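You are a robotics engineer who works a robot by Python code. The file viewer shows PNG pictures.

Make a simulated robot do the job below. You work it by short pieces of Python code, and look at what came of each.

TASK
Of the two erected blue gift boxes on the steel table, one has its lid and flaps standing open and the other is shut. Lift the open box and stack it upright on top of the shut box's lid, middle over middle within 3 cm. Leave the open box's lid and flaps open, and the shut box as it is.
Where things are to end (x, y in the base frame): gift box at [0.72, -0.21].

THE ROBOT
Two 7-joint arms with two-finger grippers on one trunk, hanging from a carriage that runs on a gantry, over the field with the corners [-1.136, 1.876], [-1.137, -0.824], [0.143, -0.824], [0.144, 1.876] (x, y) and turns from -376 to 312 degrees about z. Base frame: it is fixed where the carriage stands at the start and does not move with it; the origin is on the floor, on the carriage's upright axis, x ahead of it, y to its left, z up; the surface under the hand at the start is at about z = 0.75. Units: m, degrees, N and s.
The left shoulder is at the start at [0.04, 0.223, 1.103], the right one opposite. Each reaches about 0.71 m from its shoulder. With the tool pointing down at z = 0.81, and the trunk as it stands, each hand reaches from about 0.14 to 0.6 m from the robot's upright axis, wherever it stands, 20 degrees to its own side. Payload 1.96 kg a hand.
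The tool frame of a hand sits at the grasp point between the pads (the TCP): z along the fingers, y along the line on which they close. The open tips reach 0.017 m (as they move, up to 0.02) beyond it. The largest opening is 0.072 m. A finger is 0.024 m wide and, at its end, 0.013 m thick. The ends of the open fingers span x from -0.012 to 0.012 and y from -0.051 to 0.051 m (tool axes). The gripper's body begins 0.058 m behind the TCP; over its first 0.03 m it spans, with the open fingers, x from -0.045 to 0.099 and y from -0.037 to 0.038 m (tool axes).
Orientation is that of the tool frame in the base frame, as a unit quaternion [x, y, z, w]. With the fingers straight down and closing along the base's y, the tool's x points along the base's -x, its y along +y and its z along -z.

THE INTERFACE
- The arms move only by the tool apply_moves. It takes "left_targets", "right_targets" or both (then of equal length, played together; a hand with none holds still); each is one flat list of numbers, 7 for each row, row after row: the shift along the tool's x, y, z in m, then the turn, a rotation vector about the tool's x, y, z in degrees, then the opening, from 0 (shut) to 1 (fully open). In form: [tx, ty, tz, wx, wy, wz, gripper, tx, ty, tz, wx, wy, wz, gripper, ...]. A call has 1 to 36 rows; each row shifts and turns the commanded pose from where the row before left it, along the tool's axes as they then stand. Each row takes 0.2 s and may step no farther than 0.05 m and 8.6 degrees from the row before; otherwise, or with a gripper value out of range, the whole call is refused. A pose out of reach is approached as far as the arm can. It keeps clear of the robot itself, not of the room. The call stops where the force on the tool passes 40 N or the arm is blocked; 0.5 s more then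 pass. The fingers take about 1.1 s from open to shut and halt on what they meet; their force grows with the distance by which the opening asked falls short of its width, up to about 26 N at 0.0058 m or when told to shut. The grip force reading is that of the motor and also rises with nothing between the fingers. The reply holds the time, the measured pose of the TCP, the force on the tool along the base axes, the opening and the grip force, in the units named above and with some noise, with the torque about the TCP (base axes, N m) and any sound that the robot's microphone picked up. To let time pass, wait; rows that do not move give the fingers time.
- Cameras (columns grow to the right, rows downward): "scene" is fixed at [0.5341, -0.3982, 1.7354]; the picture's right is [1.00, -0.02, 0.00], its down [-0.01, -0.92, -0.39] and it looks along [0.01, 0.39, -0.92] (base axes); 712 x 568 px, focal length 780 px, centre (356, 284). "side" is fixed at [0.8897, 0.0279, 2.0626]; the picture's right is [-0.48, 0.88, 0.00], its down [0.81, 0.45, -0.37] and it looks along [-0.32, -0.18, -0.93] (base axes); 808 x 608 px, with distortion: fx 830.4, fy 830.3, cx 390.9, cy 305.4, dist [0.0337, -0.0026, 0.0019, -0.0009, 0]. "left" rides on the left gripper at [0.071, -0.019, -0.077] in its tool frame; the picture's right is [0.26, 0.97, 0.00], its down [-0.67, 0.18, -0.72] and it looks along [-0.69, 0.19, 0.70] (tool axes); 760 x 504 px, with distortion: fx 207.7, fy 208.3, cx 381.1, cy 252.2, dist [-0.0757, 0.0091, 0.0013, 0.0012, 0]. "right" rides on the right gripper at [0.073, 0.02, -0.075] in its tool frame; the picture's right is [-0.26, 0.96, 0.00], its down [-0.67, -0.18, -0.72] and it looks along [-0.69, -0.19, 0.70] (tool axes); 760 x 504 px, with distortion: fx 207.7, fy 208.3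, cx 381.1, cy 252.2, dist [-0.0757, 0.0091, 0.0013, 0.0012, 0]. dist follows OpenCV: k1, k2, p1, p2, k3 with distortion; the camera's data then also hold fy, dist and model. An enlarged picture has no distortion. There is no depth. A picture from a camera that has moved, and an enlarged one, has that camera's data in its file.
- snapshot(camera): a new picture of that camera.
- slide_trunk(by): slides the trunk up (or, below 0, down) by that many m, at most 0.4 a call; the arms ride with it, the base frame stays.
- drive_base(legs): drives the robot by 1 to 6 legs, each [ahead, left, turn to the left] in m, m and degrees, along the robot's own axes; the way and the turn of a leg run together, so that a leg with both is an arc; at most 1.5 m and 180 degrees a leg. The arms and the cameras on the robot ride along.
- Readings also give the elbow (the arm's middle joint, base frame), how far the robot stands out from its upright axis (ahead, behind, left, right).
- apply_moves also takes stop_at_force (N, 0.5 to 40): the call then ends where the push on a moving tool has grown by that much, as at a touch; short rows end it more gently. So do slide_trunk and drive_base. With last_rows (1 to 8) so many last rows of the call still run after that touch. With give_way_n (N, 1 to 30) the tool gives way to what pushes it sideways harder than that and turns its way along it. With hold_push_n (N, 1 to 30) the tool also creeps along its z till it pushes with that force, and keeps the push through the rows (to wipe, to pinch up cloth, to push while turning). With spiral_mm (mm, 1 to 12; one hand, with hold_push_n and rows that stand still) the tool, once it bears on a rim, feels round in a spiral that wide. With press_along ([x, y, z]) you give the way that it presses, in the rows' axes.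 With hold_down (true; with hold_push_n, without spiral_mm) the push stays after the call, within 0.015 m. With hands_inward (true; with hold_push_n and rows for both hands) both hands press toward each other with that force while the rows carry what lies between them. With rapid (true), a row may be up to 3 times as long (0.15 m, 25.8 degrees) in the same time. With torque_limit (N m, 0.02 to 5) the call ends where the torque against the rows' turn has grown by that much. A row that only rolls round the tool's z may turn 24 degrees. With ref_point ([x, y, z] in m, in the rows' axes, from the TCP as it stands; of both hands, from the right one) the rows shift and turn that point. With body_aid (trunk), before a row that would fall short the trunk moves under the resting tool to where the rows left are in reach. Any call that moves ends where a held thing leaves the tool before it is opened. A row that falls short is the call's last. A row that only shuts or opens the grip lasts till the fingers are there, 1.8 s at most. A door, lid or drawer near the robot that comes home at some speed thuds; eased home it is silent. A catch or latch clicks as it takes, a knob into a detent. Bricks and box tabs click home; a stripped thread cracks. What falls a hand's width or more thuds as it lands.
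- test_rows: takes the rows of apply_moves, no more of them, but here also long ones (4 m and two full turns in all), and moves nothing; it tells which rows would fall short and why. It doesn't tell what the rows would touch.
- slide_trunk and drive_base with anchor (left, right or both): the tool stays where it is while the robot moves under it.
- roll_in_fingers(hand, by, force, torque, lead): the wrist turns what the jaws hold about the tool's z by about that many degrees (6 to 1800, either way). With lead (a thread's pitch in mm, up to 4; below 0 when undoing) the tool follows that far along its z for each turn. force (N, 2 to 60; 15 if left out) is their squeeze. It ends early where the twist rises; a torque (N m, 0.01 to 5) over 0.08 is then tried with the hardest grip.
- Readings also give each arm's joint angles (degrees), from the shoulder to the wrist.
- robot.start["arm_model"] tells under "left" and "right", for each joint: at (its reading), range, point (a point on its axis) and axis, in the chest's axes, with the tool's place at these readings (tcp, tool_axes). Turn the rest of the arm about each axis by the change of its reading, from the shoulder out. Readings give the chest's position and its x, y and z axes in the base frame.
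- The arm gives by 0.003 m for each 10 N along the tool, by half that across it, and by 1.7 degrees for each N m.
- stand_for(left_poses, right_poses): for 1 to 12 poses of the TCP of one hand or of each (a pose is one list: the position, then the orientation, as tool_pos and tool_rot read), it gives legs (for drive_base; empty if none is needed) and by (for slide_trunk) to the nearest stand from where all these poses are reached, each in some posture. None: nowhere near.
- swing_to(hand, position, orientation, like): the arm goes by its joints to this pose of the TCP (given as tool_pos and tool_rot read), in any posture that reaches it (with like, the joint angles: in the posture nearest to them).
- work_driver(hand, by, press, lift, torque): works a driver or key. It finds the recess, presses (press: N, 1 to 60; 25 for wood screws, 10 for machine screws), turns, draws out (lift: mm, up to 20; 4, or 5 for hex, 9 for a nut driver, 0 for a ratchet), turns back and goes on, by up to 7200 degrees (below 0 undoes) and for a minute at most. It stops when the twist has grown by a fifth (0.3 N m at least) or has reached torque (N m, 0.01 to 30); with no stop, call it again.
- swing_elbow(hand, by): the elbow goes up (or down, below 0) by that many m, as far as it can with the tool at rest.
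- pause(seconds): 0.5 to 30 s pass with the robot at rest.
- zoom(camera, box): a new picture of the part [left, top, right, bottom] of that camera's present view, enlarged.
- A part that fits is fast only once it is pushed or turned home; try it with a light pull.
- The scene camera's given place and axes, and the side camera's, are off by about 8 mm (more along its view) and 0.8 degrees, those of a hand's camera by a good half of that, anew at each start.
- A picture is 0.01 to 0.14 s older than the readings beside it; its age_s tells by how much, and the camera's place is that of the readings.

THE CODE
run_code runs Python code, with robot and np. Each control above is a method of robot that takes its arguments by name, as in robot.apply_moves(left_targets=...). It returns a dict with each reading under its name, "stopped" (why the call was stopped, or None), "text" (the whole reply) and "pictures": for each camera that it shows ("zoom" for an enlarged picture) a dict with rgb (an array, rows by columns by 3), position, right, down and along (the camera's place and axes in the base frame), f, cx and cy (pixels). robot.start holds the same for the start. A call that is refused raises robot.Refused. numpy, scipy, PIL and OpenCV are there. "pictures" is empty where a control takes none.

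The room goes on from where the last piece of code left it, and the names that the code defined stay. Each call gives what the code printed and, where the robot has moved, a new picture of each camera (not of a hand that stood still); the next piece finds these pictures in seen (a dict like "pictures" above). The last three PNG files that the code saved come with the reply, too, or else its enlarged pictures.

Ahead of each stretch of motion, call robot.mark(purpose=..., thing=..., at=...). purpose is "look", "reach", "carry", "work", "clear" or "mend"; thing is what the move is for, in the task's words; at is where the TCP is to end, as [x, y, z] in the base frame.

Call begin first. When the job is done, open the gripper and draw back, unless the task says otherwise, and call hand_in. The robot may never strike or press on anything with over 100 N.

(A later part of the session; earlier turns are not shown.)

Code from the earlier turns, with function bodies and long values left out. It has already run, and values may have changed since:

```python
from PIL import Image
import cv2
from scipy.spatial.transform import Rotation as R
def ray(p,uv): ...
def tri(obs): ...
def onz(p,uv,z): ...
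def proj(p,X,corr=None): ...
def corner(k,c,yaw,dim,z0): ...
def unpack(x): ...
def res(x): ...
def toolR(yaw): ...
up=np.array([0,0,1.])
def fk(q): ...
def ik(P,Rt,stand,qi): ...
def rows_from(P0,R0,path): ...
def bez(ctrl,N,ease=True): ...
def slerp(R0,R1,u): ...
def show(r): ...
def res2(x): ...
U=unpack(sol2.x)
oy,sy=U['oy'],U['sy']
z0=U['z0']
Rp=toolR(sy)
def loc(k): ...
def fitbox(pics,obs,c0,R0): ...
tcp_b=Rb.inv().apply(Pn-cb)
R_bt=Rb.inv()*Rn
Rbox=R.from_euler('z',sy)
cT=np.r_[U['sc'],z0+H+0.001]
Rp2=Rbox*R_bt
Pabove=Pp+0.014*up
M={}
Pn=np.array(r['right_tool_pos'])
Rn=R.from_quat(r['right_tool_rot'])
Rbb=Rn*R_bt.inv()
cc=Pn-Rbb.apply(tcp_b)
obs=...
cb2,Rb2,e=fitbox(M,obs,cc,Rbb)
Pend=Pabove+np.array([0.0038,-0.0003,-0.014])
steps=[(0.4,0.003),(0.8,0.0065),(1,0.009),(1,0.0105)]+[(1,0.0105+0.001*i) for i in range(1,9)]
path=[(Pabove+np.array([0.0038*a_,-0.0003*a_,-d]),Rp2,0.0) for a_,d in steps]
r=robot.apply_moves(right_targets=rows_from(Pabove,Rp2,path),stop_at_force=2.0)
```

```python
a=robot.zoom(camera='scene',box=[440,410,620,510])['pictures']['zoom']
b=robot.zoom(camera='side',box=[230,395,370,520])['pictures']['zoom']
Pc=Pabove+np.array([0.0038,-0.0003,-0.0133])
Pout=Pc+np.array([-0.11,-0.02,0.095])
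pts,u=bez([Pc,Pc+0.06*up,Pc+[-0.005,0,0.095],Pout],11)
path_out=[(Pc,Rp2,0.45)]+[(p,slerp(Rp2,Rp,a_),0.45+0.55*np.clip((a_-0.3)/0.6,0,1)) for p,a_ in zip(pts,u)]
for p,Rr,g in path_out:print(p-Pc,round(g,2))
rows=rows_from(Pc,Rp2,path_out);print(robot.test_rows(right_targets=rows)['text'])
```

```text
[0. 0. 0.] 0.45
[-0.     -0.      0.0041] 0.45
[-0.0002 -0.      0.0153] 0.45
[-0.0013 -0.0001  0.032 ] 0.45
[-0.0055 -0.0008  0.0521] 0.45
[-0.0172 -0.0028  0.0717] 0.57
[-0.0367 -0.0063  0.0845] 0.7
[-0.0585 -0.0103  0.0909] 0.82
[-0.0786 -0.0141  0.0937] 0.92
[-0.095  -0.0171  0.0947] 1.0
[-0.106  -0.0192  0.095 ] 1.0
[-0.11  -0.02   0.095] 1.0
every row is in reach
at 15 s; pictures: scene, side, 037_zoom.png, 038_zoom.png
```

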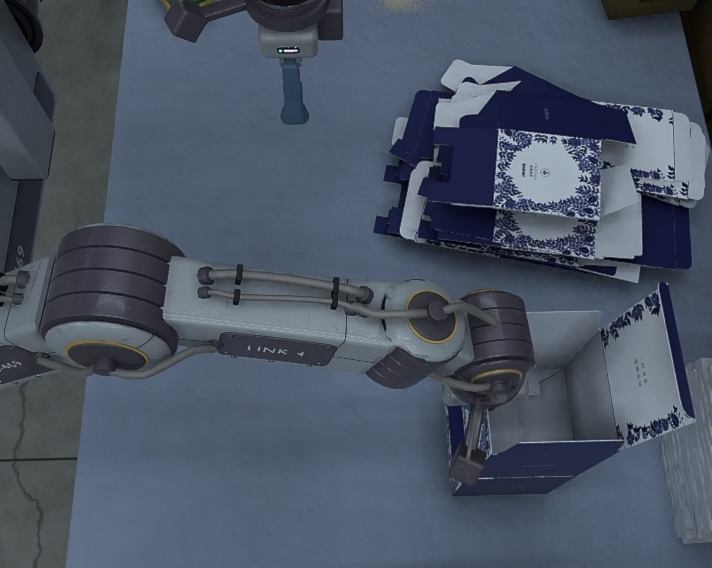

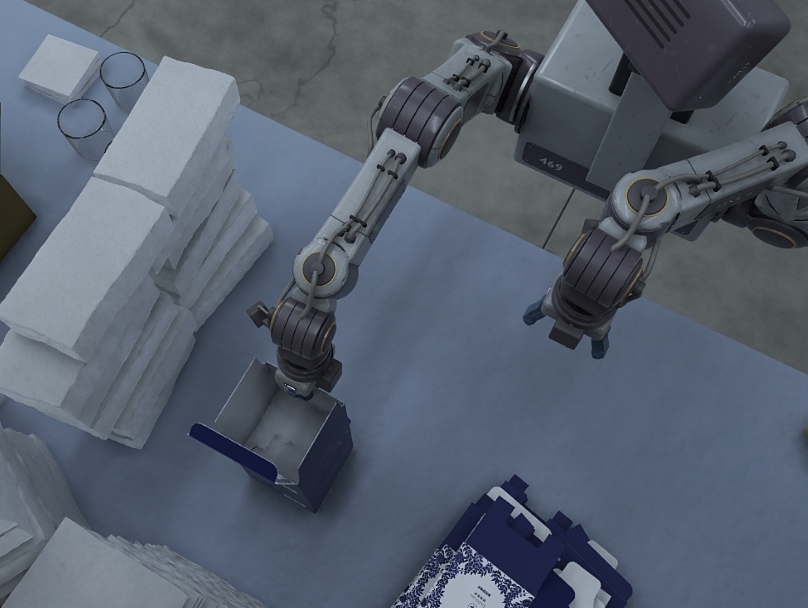

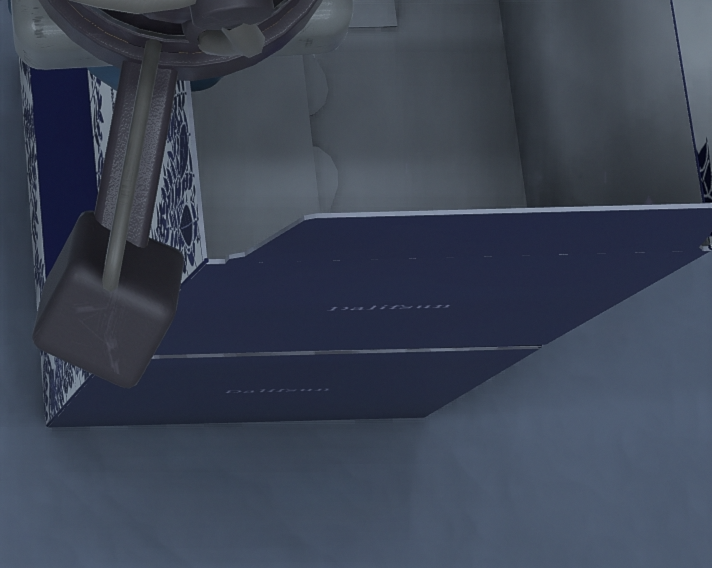

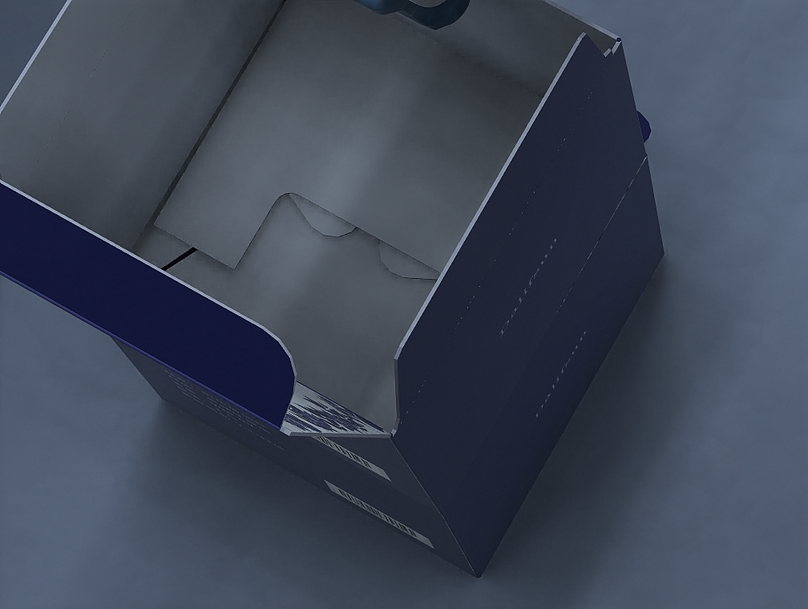

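```python
robot.mark(purpose='clear',thing='open gift box',at=[float(a) for a in Pout])
r=robot.apply_moves(right_targets=rows[:7]);print(r['stopped'],r['right_opening'],r['right_ft_force'])
if r['right_opening']>0.025:
    r=robot.apply_moves(right_targets=rows[7:]);show(r)
```

```text
None 0.0318 [-0.1, -0.3, 0.1]
stopped None
time 18.5
right_tool_pos [0.5548, -0.233, 1.1025]
right_tool_rot [0.708, -0.706, 0.0, 0.001]
right_ft_force [0.1, -0.8, -0.6]
right_moment [0.01, -0.04, -0.01]
right_opening 0.0714
right_finger_force 0.1
right_joint angles [157.9, -0.7, -9.2, 86.3, -12.7, -71.4, -86.6]
right_elbow [0.2905, -0.2054, 1.3362]
robot x, y, heading [0.1247, 0.0175, -0.3]
chest position [0.1272, 0.02, 1.1033]
at 19 s; pictures: scene, right, side
```

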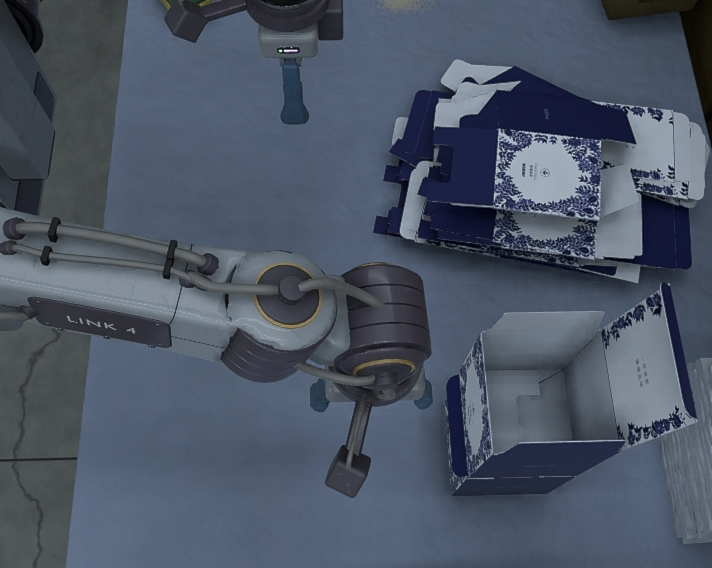

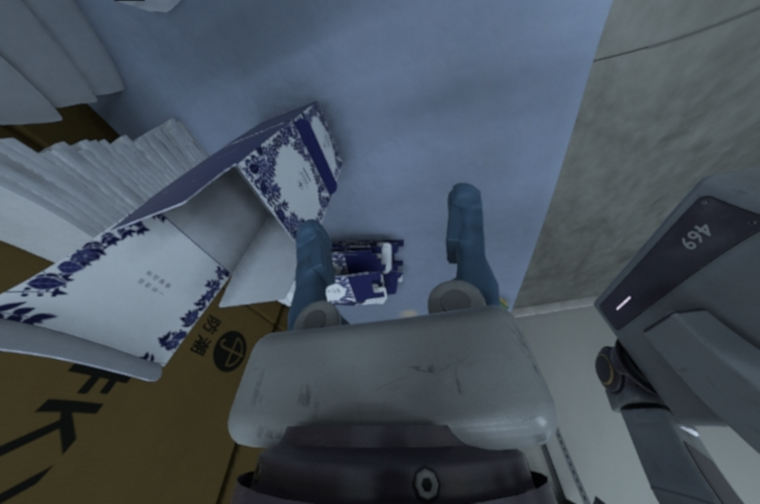

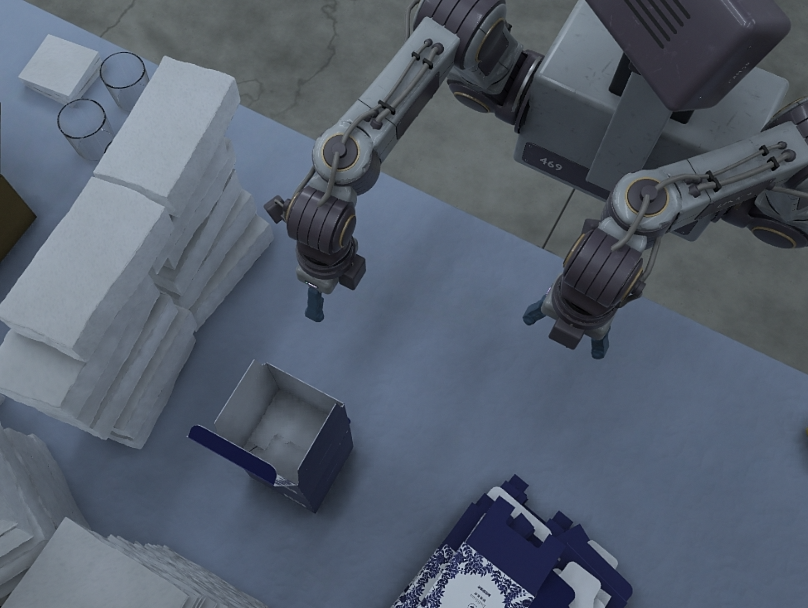

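```python
F={}
F['scene']=robot.zoom(camera='scene',box=[425,270,705,505])['pictures']['zoom']
F['side']=robot.zoom(camera='side',box=[180,340,380,525])['pictures']['zoom']
for c in F:
    im=F[c]['rgb'].copy()
    for k in['At','Bt','Ct','Dt']:
        uv=proj(F[c],cT+Rbox.apply(loc(k)),U['corr'][c]);cv2.circle(im,tuple(int(round(a)) for a in uv),6,(255,255,0),1);print(c,k,np.round(uv))
    for k in(['Ab','Db'] if c=='scene' else['Bb','Cb','Db']):
        uv=proj(F[c],corner(k,U['sc'],sy,U['dim'],z0),U['corr'][c]);cv2.circle(im,tuple(int(round(a)) for a in uv),6,(0,255,0),1)
    Image.fromarray(im).save(f'final_{c}.png')
```

```text
scene At [173. 446.]
scene Bt [145. 151.]
scene Ct [437. 145.]
scene Dt [482. 439.]
side At [363.  67.]
side Bt [619. 205.]
side Ct [464. 471.]
side Dt [201. 323.]
at 19 s; pictures: final_scene.png, final_side.png
```

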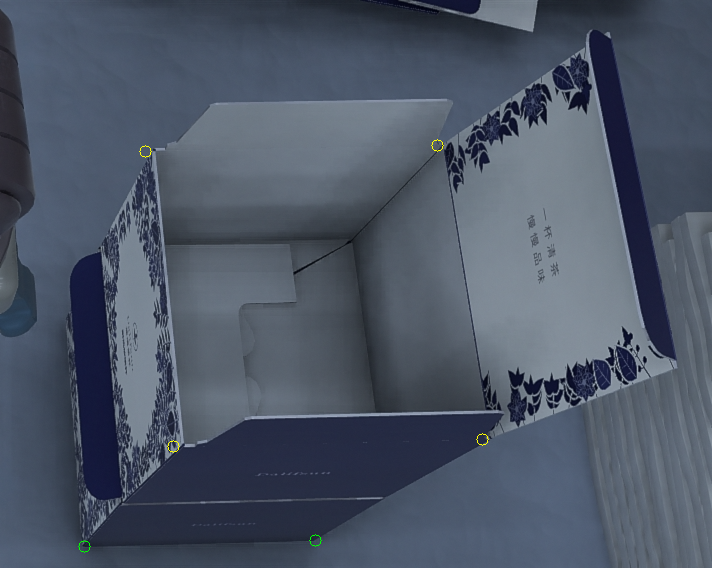

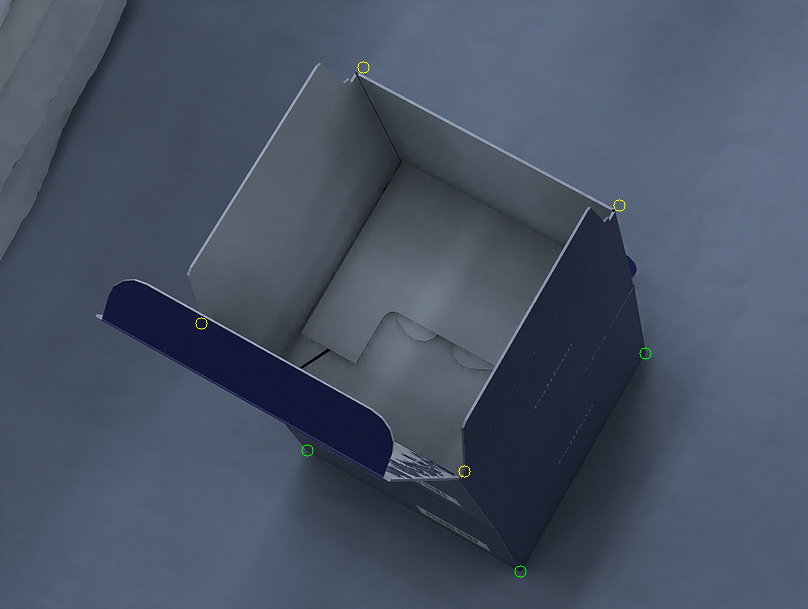

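Request:
hand_in()

```text
Handed in.
```

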